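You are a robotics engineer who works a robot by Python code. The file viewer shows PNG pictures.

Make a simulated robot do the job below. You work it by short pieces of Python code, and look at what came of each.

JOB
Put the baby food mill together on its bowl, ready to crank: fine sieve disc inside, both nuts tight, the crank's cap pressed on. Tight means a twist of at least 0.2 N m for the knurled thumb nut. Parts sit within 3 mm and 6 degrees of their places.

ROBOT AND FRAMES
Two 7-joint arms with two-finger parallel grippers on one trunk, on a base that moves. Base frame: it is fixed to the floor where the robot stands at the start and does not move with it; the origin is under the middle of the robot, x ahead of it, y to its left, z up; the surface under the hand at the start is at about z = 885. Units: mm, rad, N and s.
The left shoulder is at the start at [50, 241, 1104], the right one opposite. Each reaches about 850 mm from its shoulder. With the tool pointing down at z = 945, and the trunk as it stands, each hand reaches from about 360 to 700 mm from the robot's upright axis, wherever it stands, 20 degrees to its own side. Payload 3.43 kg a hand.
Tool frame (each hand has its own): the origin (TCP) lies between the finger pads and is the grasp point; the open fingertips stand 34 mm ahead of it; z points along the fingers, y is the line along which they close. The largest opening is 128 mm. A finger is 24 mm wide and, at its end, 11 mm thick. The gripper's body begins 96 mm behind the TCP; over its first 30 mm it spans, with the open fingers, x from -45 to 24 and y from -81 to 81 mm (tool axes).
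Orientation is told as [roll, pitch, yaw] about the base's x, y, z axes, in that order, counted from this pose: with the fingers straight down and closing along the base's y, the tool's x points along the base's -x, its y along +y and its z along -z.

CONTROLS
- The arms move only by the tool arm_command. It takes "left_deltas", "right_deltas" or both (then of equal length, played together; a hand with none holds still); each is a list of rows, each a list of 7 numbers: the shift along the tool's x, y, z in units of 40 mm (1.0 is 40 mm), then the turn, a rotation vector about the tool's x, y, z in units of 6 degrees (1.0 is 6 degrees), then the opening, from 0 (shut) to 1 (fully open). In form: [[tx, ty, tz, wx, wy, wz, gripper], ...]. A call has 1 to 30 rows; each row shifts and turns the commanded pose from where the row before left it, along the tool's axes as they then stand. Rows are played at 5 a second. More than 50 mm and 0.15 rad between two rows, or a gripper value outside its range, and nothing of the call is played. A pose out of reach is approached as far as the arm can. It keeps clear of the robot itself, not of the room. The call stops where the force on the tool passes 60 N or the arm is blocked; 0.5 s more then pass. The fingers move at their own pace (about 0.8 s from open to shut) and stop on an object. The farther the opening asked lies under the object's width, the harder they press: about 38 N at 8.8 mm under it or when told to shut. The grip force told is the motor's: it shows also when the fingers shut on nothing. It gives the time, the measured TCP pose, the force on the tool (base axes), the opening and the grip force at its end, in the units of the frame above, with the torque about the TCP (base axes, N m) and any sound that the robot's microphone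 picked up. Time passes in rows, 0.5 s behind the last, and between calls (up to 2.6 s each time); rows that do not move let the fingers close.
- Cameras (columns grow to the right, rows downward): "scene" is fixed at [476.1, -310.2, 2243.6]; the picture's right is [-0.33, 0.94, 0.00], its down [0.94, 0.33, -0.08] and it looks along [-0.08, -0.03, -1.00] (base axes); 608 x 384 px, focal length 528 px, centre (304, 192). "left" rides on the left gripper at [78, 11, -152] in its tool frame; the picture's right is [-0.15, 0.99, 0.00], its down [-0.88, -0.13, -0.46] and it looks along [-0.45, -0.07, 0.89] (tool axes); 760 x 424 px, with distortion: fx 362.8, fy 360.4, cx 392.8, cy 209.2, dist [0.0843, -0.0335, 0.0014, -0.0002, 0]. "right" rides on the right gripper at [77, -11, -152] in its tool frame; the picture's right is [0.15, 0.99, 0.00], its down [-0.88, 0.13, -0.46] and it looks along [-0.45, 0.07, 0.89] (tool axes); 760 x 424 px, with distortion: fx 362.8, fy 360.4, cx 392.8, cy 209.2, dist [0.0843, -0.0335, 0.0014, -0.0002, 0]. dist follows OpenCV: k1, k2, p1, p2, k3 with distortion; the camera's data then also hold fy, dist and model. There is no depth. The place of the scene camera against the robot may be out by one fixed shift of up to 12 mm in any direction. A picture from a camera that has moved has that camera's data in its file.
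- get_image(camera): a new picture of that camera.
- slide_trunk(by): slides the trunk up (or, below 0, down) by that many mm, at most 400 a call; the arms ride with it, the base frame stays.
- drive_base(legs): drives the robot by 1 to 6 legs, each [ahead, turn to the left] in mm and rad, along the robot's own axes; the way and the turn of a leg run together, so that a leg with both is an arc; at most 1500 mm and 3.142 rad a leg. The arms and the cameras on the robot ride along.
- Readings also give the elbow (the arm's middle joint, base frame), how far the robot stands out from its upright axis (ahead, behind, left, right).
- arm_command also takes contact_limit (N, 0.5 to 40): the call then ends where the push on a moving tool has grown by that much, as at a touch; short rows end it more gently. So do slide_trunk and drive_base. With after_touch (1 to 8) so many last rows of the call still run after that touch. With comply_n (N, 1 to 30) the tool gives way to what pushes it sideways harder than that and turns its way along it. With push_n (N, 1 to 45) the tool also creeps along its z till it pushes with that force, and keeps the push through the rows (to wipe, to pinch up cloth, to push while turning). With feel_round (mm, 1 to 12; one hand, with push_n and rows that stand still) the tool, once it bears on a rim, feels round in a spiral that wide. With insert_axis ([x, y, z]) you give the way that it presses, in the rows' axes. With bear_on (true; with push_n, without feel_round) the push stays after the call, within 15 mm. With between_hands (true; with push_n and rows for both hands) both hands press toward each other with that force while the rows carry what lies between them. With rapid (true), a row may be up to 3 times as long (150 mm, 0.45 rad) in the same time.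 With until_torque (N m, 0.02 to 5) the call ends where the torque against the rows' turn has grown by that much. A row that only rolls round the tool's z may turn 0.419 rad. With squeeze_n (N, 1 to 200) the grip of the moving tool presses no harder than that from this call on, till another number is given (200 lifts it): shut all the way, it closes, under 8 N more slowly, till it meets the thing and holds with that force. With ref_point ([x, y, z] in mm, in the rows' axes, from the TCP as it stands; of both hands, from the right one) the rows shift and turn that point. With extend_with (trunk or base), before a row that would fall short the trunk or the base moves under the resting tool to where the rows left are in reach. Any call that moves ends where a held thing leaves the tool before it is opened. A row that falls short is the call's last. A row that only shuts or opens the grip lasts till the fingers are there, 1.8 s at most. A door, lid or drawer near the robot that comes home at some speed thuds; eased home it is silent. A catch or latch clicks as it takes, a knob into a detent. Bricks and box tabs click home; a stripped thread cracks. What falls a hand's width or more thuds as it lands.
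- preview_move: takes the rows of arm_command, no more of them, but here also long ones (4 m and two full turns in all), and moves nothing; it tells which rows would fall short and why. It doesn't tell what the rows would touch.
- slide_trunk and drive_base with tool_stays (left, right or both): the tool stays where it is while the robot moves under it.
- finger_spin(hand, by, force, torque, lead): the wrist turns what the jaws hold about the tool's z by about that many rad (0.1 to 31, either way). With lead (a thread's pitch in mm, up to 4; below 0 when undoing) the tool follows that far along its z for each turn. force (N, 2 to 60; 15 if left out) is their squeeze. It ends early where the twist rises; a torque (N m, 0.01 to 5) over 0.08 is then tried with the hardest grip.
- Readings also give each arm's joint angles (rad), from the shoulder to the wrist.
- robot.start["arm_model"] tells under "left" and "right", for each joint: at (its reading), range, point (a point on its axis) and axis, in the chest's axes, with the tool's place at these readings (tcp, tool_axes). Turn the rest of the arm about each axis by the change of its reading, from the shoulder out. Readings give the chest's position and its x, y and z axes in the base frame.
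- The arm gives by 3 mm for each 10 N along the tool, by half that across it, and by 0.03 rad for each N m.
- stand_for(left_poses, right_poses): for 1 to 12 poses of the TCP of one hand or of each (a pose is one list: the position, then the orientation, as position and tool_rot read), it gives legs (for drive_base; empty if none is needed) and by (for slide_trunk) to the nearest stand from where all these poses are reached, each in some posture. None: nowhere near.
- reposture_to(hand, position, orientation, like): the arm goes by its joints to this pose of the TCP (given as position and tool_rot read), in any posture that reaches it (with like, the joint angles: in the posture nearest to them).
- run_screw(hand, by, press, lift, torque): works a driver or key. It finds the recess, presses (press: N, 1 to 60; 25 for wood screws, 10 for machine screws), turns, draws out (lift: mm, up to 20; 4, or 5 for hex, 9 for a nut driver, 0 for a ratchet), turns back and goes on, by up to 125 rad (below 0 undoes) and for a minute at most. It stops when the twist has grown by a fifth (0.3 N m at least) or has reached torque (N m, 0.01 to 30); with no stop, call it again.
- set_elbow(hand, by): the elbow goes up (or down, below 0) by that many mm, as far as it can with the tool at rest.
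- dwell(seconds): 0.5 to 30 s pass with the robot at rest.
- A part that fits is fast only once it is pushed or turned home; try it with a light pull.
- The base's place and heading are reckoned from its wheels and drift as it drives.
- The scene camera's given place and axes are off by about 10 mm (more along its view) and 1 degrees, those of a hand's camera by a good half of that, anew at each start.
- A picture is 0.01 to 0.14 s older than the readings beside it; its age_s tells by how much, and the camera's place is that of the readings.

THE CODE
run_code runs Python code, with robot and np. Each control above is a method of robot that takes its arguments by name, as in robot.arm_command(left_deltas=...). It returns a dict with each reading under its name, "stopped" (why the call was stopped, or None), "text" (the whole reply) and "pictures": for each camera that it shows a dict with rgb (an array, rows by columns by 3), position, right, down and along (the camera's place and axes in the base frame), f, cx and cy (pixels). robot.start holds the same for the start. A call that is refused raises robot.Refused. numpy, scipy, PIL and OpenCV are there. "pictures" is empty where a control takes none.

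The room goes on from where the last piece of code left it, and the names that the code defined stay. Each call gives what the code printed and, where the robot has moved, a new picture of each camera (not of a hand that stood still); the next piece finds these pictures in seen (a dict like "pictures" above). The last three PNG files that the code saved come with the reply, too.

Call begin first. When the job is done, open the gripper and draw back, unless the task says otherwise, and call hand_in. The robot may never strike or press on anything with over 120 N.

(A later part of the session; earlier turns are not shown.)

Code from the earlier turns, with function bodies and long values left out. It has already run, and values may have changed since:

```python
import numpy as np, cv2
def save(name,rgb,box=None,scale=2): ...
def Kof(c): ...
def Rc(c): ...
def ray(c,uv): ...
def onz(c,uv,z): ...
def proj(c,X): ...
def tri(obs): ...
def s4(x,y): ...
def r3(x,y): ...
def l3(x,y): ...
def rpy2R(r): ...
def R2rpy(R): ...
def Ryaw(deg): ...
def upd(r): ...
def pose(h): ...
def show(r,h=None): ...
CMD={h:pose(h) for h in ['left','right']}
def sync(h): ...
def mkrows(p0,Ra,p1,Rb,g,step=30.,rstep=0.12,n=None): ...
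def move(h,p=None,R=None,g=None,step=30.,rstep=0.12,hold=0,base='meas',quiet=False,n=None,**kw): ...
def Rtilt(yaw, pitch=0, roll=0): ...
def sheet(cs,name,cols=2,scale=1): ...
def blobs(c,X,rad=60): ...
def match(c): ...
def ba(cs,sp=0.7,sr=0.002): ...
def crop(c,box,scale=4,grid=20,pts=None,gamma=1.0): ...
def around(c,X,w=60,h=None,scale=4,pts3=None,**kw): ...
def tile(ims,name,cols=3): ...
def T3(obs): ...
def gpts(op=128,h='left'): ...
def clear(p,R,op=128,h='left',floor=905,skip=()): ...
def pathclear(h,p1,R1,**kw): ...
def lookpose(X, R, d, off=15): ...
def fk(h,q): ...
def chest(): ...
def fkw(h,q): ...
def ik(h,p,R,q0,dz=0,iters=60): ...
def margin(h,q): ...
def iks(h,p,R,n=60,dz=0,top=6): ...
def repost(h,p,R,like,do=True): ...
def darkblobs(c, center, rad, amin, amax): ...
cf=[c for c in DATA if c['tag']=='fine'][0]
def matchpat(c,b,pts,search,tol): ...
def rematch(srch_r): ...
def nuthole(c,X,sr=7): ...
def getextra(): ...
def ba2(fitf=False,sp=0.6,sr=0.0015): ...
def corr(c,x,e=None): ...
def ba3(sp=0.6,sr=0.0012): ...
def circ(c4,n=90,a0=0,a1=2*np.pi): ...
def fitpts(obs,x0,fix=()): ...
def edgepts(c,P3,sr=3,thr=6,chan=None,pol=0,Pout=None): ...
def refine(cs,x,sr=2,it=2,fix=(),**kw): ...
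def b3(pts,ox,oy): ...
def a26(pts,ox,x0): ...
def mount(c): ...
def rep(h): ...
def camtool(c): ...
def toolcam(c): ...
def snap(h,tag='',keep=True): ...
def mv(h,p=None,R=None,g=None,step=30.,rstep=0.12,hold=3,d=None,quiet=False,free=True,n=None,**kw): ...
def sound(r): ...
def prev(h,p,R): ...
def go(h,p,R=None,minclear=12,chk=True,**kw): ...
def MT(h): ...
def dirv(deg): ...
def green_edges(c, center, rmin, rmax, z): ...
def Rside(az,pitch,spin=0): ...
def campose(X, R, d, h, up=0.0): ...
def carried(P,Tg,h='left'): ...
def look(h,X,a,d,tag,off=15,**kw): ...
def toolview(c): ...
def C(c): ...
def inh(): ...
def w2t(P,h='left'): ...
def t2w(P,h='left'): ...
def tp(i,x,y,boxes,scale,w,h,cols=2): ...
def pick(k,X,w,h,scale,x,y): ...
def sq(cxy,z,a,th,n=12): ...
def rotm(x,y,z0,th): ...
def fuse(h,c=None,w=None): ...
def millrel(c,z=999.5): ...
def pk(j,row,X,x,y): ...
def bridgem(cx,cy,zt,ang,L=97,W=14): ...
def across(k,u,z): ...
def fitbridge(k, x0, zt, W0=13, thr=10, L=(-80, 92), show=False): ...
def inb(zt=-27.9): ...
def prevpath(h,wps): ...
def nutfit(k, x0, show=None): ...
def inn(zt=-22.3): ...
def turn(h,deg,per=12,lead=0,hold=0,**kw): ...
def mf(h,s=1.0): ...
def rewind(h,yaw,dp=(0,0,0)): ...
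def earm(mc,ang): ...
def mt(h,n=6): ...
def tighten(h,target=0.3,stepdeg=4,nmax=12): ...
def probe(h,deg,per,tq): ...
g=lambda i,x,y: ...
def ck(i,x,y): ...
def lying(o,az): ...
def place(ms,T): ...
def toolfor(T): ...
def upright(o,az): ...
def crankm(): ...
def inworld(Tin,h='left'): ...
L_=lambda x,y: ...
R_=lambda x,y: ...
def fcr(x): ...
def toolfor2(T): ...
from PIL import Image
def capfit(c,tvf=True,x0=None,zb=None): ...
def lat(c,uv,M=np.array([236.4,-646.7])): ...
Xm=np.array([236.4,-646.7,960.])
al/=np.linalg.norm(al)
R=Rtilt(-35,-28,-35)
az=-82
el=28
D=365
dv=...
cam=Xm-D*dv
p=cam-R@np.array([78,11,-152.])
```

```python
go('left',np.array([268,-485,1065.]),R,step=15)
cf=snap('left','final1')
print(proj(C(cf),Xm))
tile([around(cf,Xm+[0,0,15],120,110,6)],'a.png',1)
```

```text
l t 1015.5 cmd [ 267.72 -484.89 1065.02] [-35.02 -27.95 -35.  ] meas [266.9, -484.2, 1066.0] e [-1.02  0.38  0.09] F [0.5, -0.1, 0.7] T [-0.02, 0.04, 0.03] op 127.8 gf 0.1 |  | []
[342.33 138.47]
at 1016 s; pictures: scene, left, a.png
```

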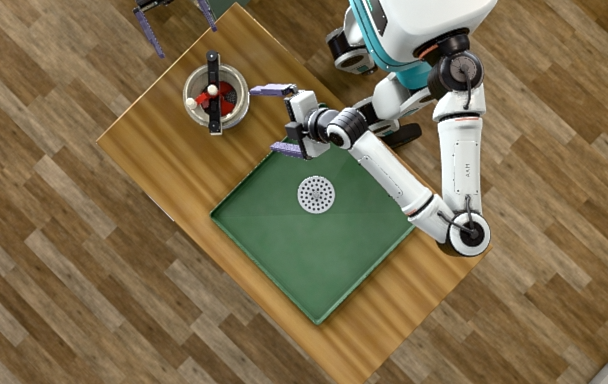

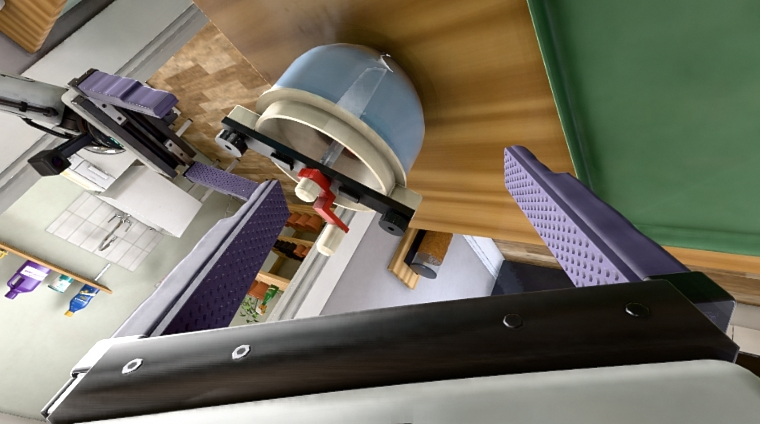

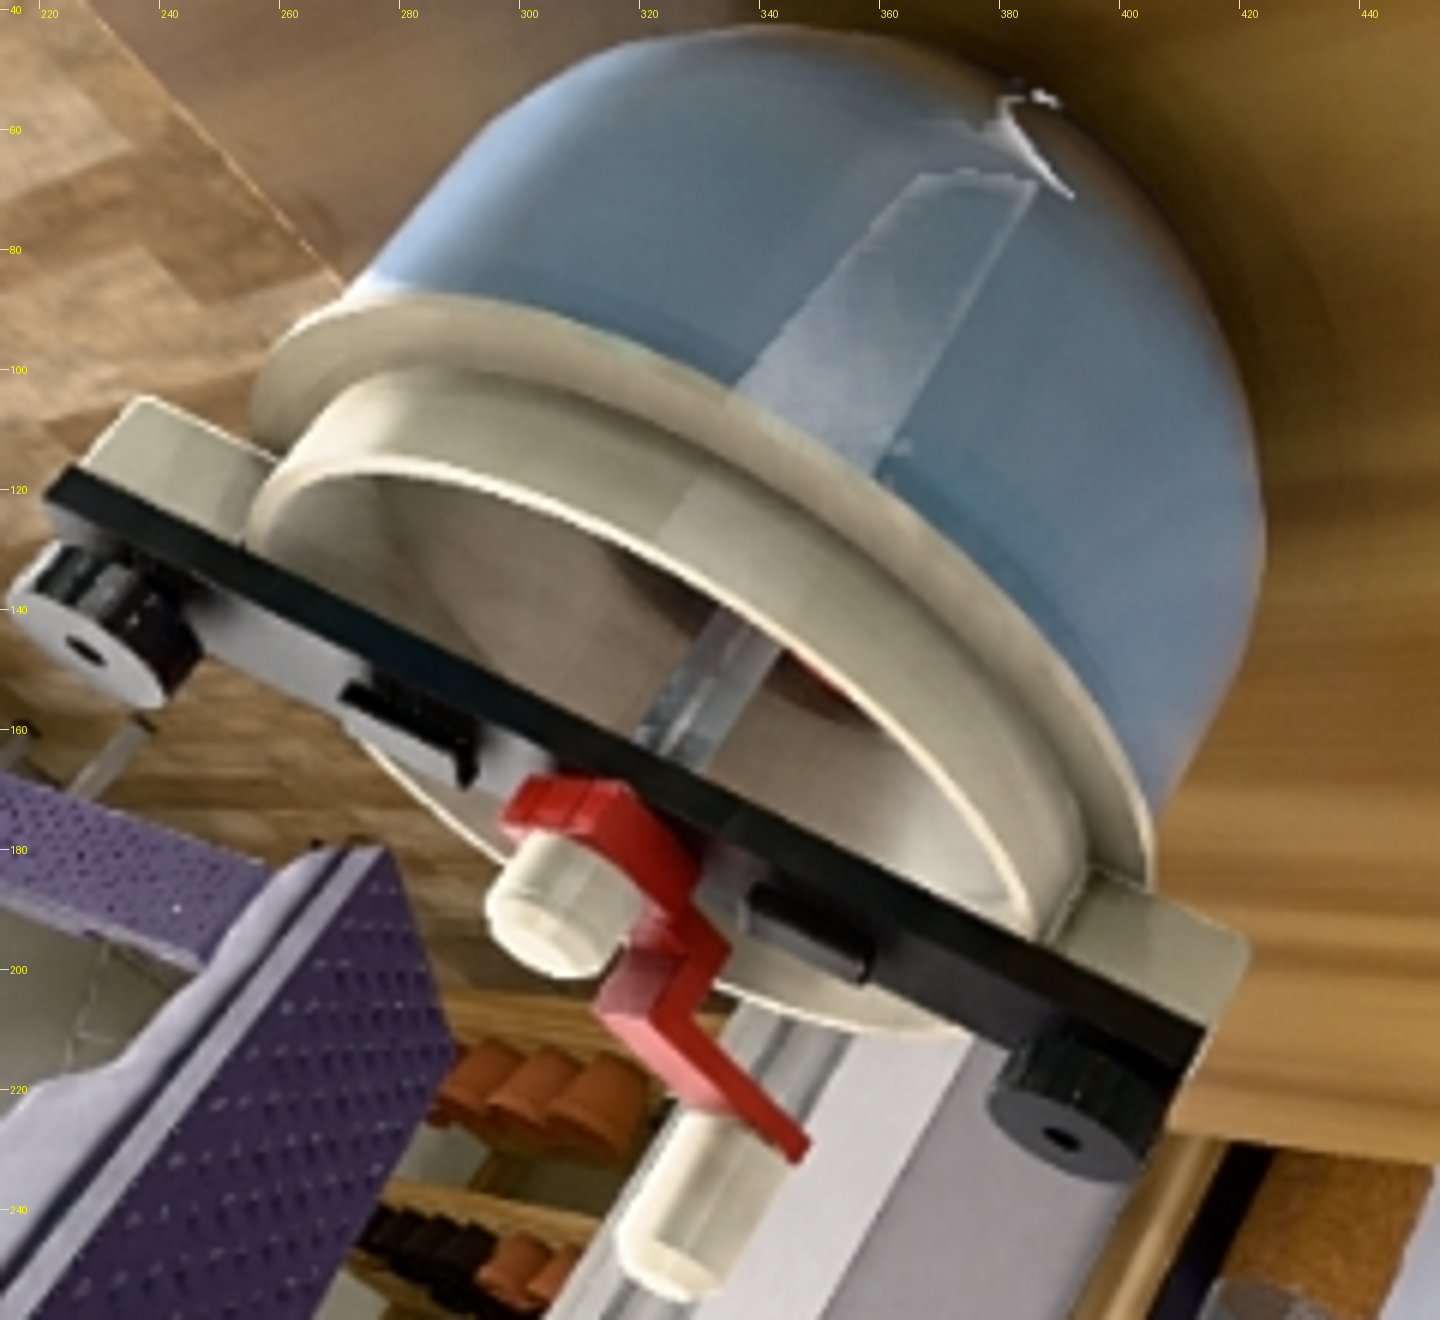

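```python
for nm,uv in [('bL',(276,82.5)),('bL',(283,73.3)),('bL',(290,64.8)),('bR',(408.3,171.7)),('bR',(415,159)),('bR',(420,149)),('shaftL',(325,153)),('shaftR',(338.3,154.8)),('capL',(297.5,183.3)),('capR',(318.5,193.5))]:
    print(nm,lat(cf,uv))
for x0 in ([236.4,-646.7,1000,68.8],[236.4,-646.7,1000,66.3],[236.4,-646.7,982,79.4]):
    try: print(refine([cf],x0,sr=2,it=3,fix=(3,)))
    except Exception as e: print(e)
print(C(cf)['position'])
pts=np.vstack([circ([236.4,-646.7,1000,68.8],60),circ([236.4,-646.7,981,79.4],60),circ([236.4,-646.7,960,74.4],60),circ([236.4,-646.7,940,74.4],60)])
tile([around(cf,Xm+[0,0,10],100,90,7,pts3=pts)],'a.png',1)
```

```text
bL (75.92, 961.5)
bL (76.31, 949.7)
bL (76.33, 938.1)
bR (-72.75, 957.6)
bR (-72.56, 940.9)
bR (-72.16, 927.5)
shaftL (5.87, 983.8)
shaftR (-5.38, 977.5)
capL (10.75, 1024.7)
capR (-9.74, 1022.1)
(array([ 236.32, -646.59, 1000.84,   68.8 ]), np.float64(0.4879608573268399))
(array([ 236.31, -643.57, 1002.8 ,   66.3 ]), np.float64(0.4195120382689339))
(array([ 236.15, -647.13,  980.76,   79.4 ]), np.float64(0.2843876851891025))
[ 219.32 -324.72 1137.51]
at 1016 s; pictures: a.png
```

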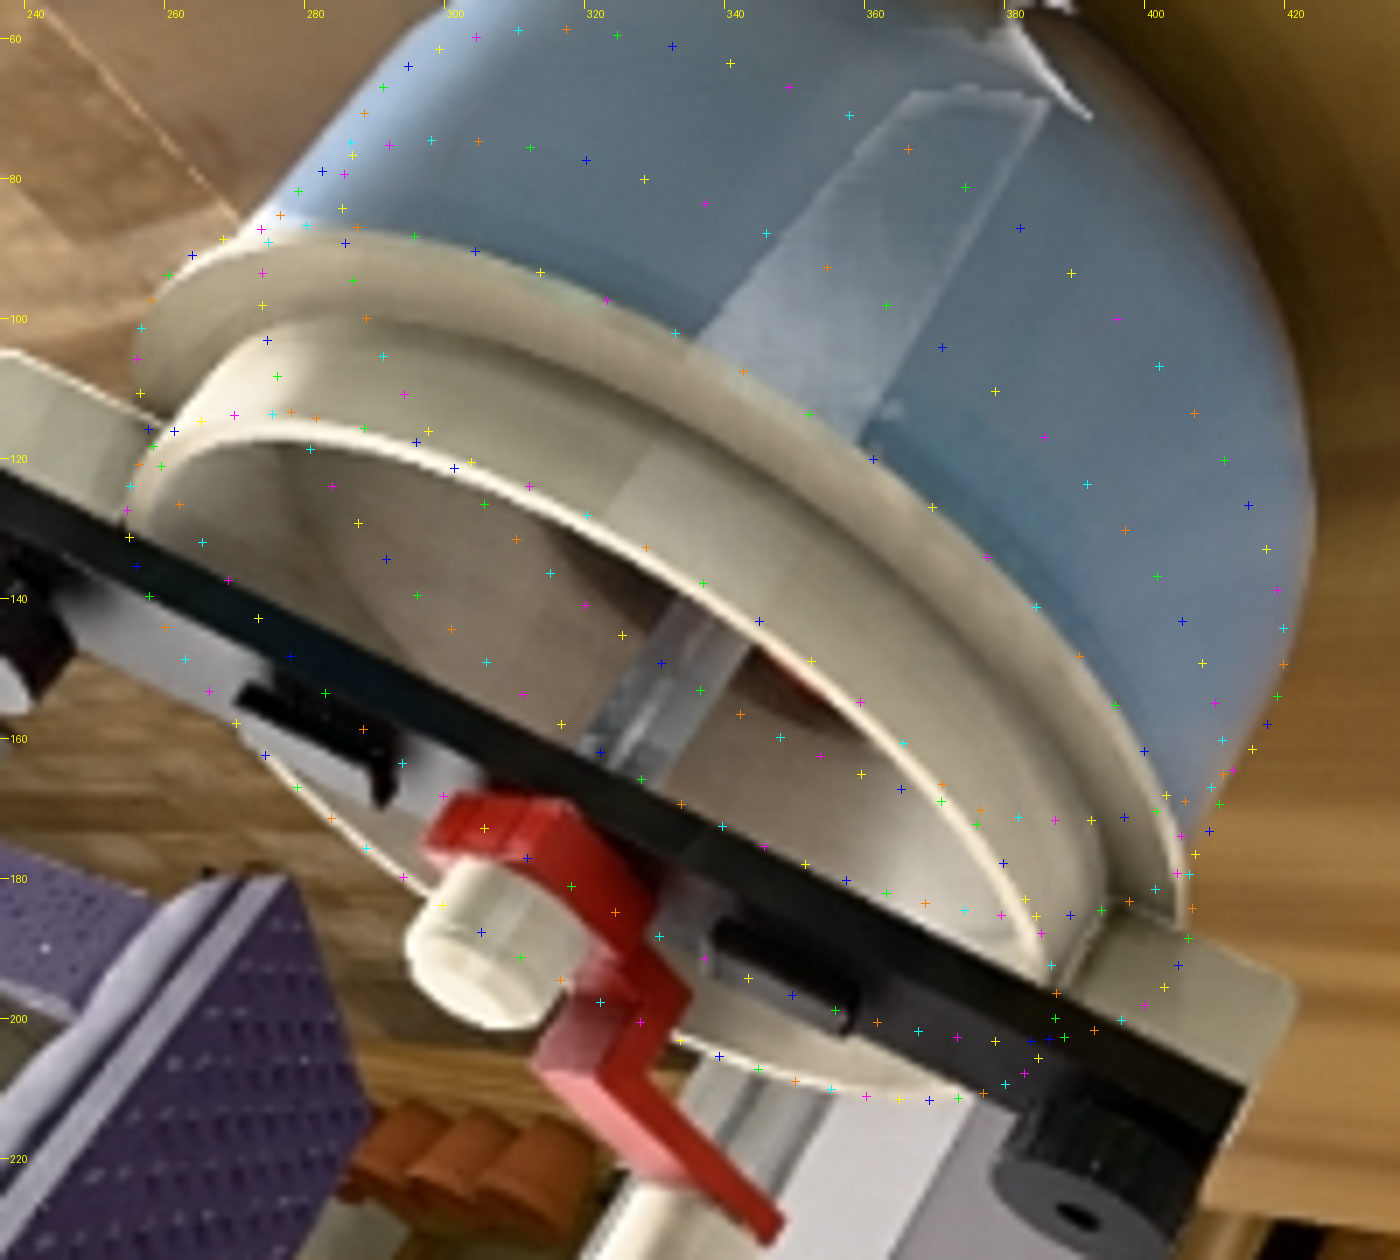

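```python
go('left',np.array([290,-470,1140.]),R,step=20)
go('left',np.array([350,-450,1150.]),Ryaw(20))
go('left',np.array([290,-610,1150.]),Ryaw(35))
cg=snap('left','final2')
tile([around(cg,np.array([236.4,-646.7,990]),115,100,6)],'a.png',1)
go('left',np.array([400,-380,1160.]),Ryaw(30))
pr=CMD['right'][0]-70*np.append(dirv(45)[:2],0)+[0,0,40]
print(prevpath('right',[(pr,CMD['right'][1])]))
go('right',pr,CMD['right'][1],step=15,contact_limit=8)
r=robot.dwell(seconds=3)
print(r['text'])
s=robot.get_image(camera='scene')['pictures']['scene']
Image.fromarray(s['rgb']).resize((1216,768),Image.LANCZOS).save('scene.png')
```

```text
l t 1017.0 cmd [ 290.37 -470.5  1140.06] [-34.94 -28.   -34.97] meas [290.5, -471.9, 1140.8] e [ 1.38 -1.88  0.22] F [-0.7, -0.1, 0.8] T [-0.01, 0.0, -0.03] op 127.8 gf 0.1 |  | []
l t 1021.1 cmd [ 349.87 -449.94 1150.  ] [ 0.01  0.02 20.06] meas [349.2, -449.9, 1151.3] e [-0.52  0.25  0.  ] F [0.3, 0.2, 0.1] T [-0.02, 0.02, 0.02] op 127.8 gf 0.0 |  | []
l t 1023.1 cmd [ 290.17 -610.03 1149.33] [-0.06  0.08 34.91] meas [291.3, -610.3, 1148.8] e [ 0.46 -0.08 -1.84] F [0.7, -0.2, -0.7] T [-0.02, -0.01, -0.03] op 127.8 gf 0.1 |  | []
l t 1026.6 cmd [ 399.74 -379.67 1161.15] [-0.05  0.07 29.99] meas [400.1, -379.8, 1161.2] e [-0.5   0.66  2.26] F [0.3, 0.7, -0.7] T [-0.01, 0.02, -0.02] op 127.8 gf 0.0 |  | []
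(1, 'every row is in reach')
r t 1031.5 cmd [  70.72 -812.61 1054.06] [179.42  87.92  44.53] meas [71.8, -813.0, 1053.6] e [ 1.48 -0.66  0.36] F [0.5, -0.4, -0.8] T [-0.02, 0.0, 0.02] op 127.8 gf 0.0 |  | []
t: 1034.5
left_position: [400.0, -380.1, 1161.1]
left_tool_rot: [-0.002, 0.002, 0.525]
left_wrist_force: [-0.3, -0.4, 0.4]
left_mean force: [0.04, -0.03, 0.03]
left_torque: [-0.01, -0.02, 0.0]
left_opening: 127.8
left_gripper_force: 0.0
left_joint angles: [2.14, 1.054, -1.651, 1.717, -1.22, 1.932, -1.002]
left_elbow: [390.1, -104.2, 1283.5]
right_position: [71.8, -812.9, 1053.4]
right_tool_rot: [-3.138, 1.535, 0.792]
right_wrist_force: [-0.6, -0.1, 0.0]
right_mean force: [0.0, -0.07, 0.16]
right_torque: [0.01, -0.01, 0.0]
right_opening: 127.8
right_gripper_force: 0.1
right_joint angles: [1.464, 0.674, -2.016, 0.763, 0.332, 1.656, -1.977]
right_elbow: [-262.5, -757.6, 1161.7]
trunk travel left (down, up): [-366.0, 35.0]
robot x, y, heading: [-120.6, -264.4, -0.898]
stands out: [645.0, 280.0, 564.0, 489.0]
chest position: [-119.2, -259.2, 1193.0]
chest axes: [[0.6219, -0.7831, 0.0], [0.7831, 0.6219, 0.0], [0.0, 0.0, 1.0]]
at 1035 s; pictures: scene, right, left, a.png, scene.png
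```

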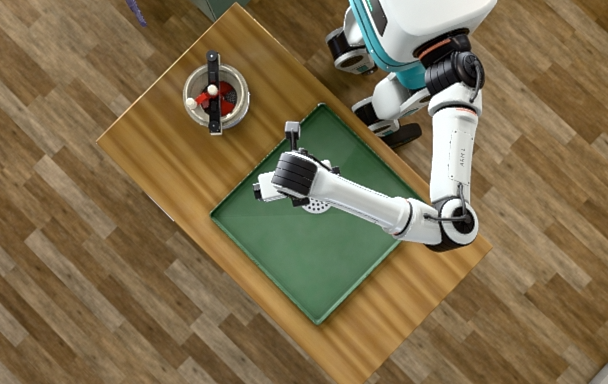

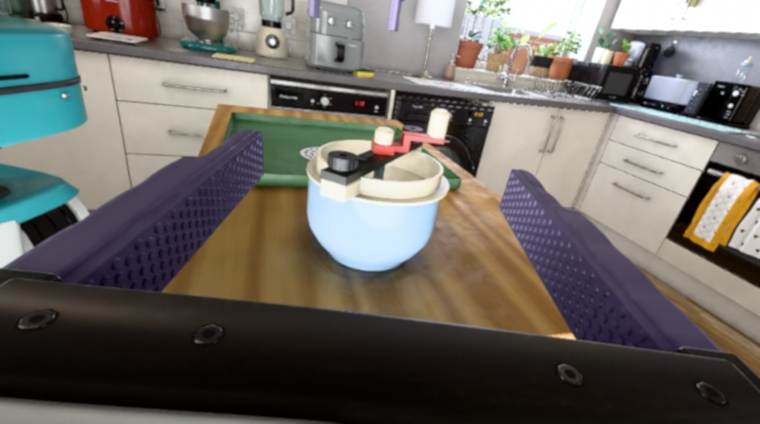

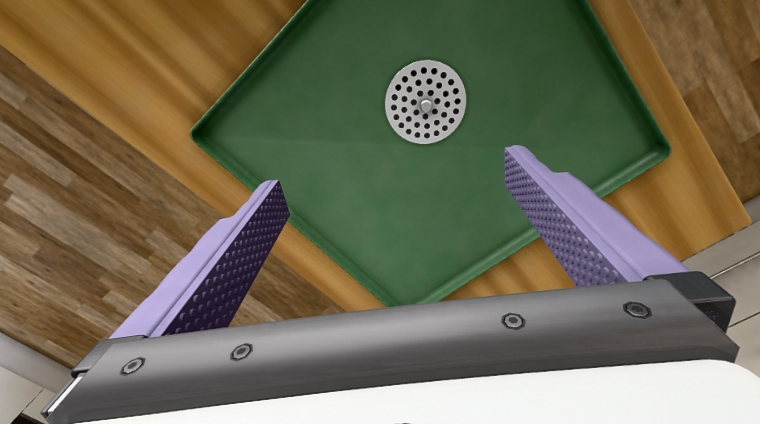

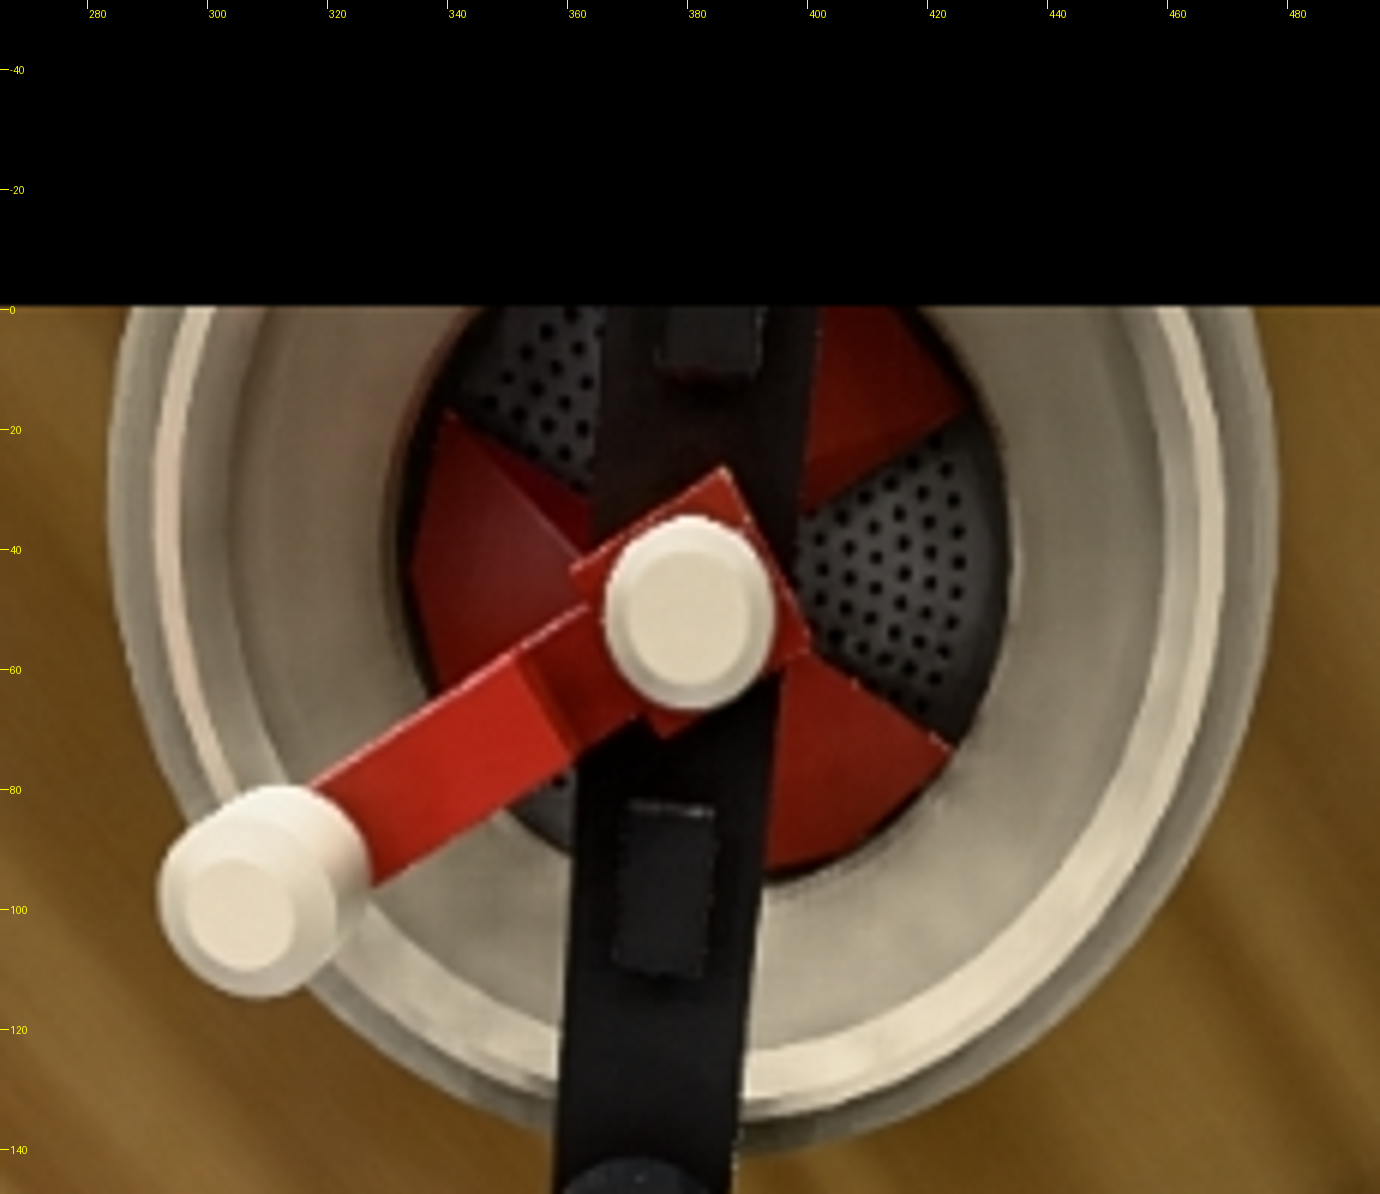

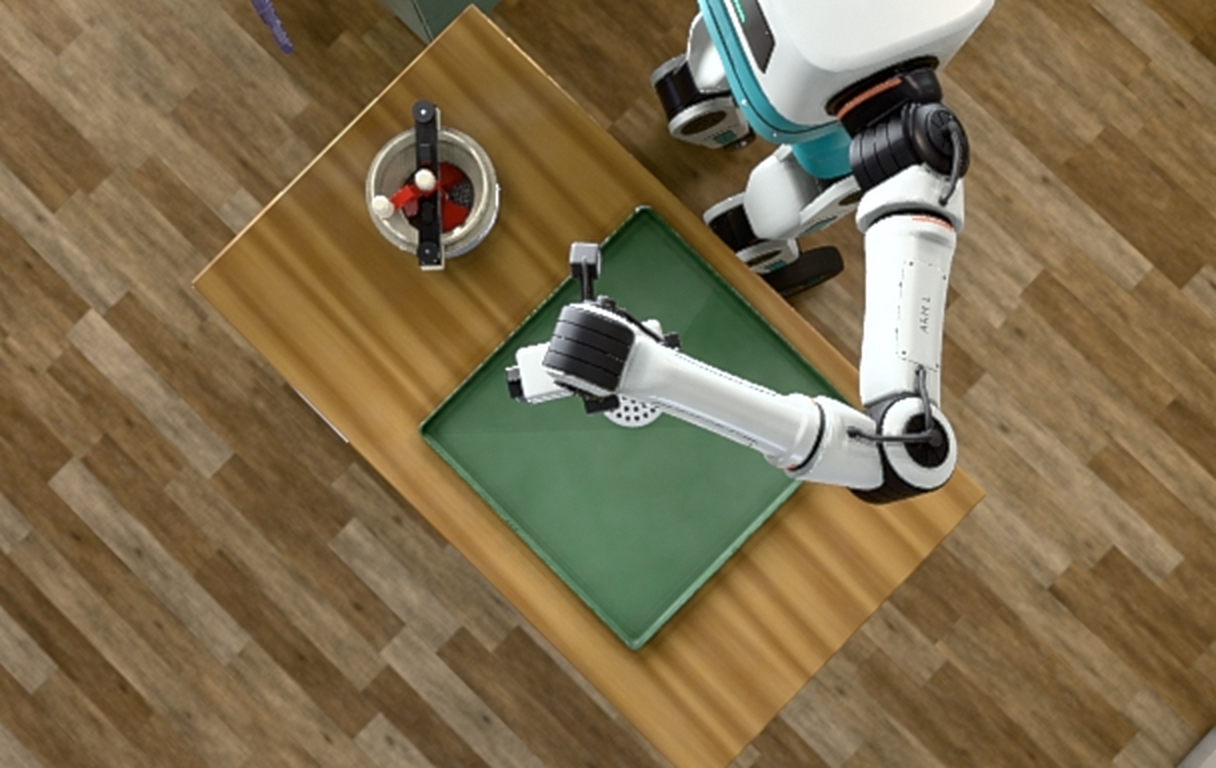

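Request:
hand_in()

```text
Handed in.
```

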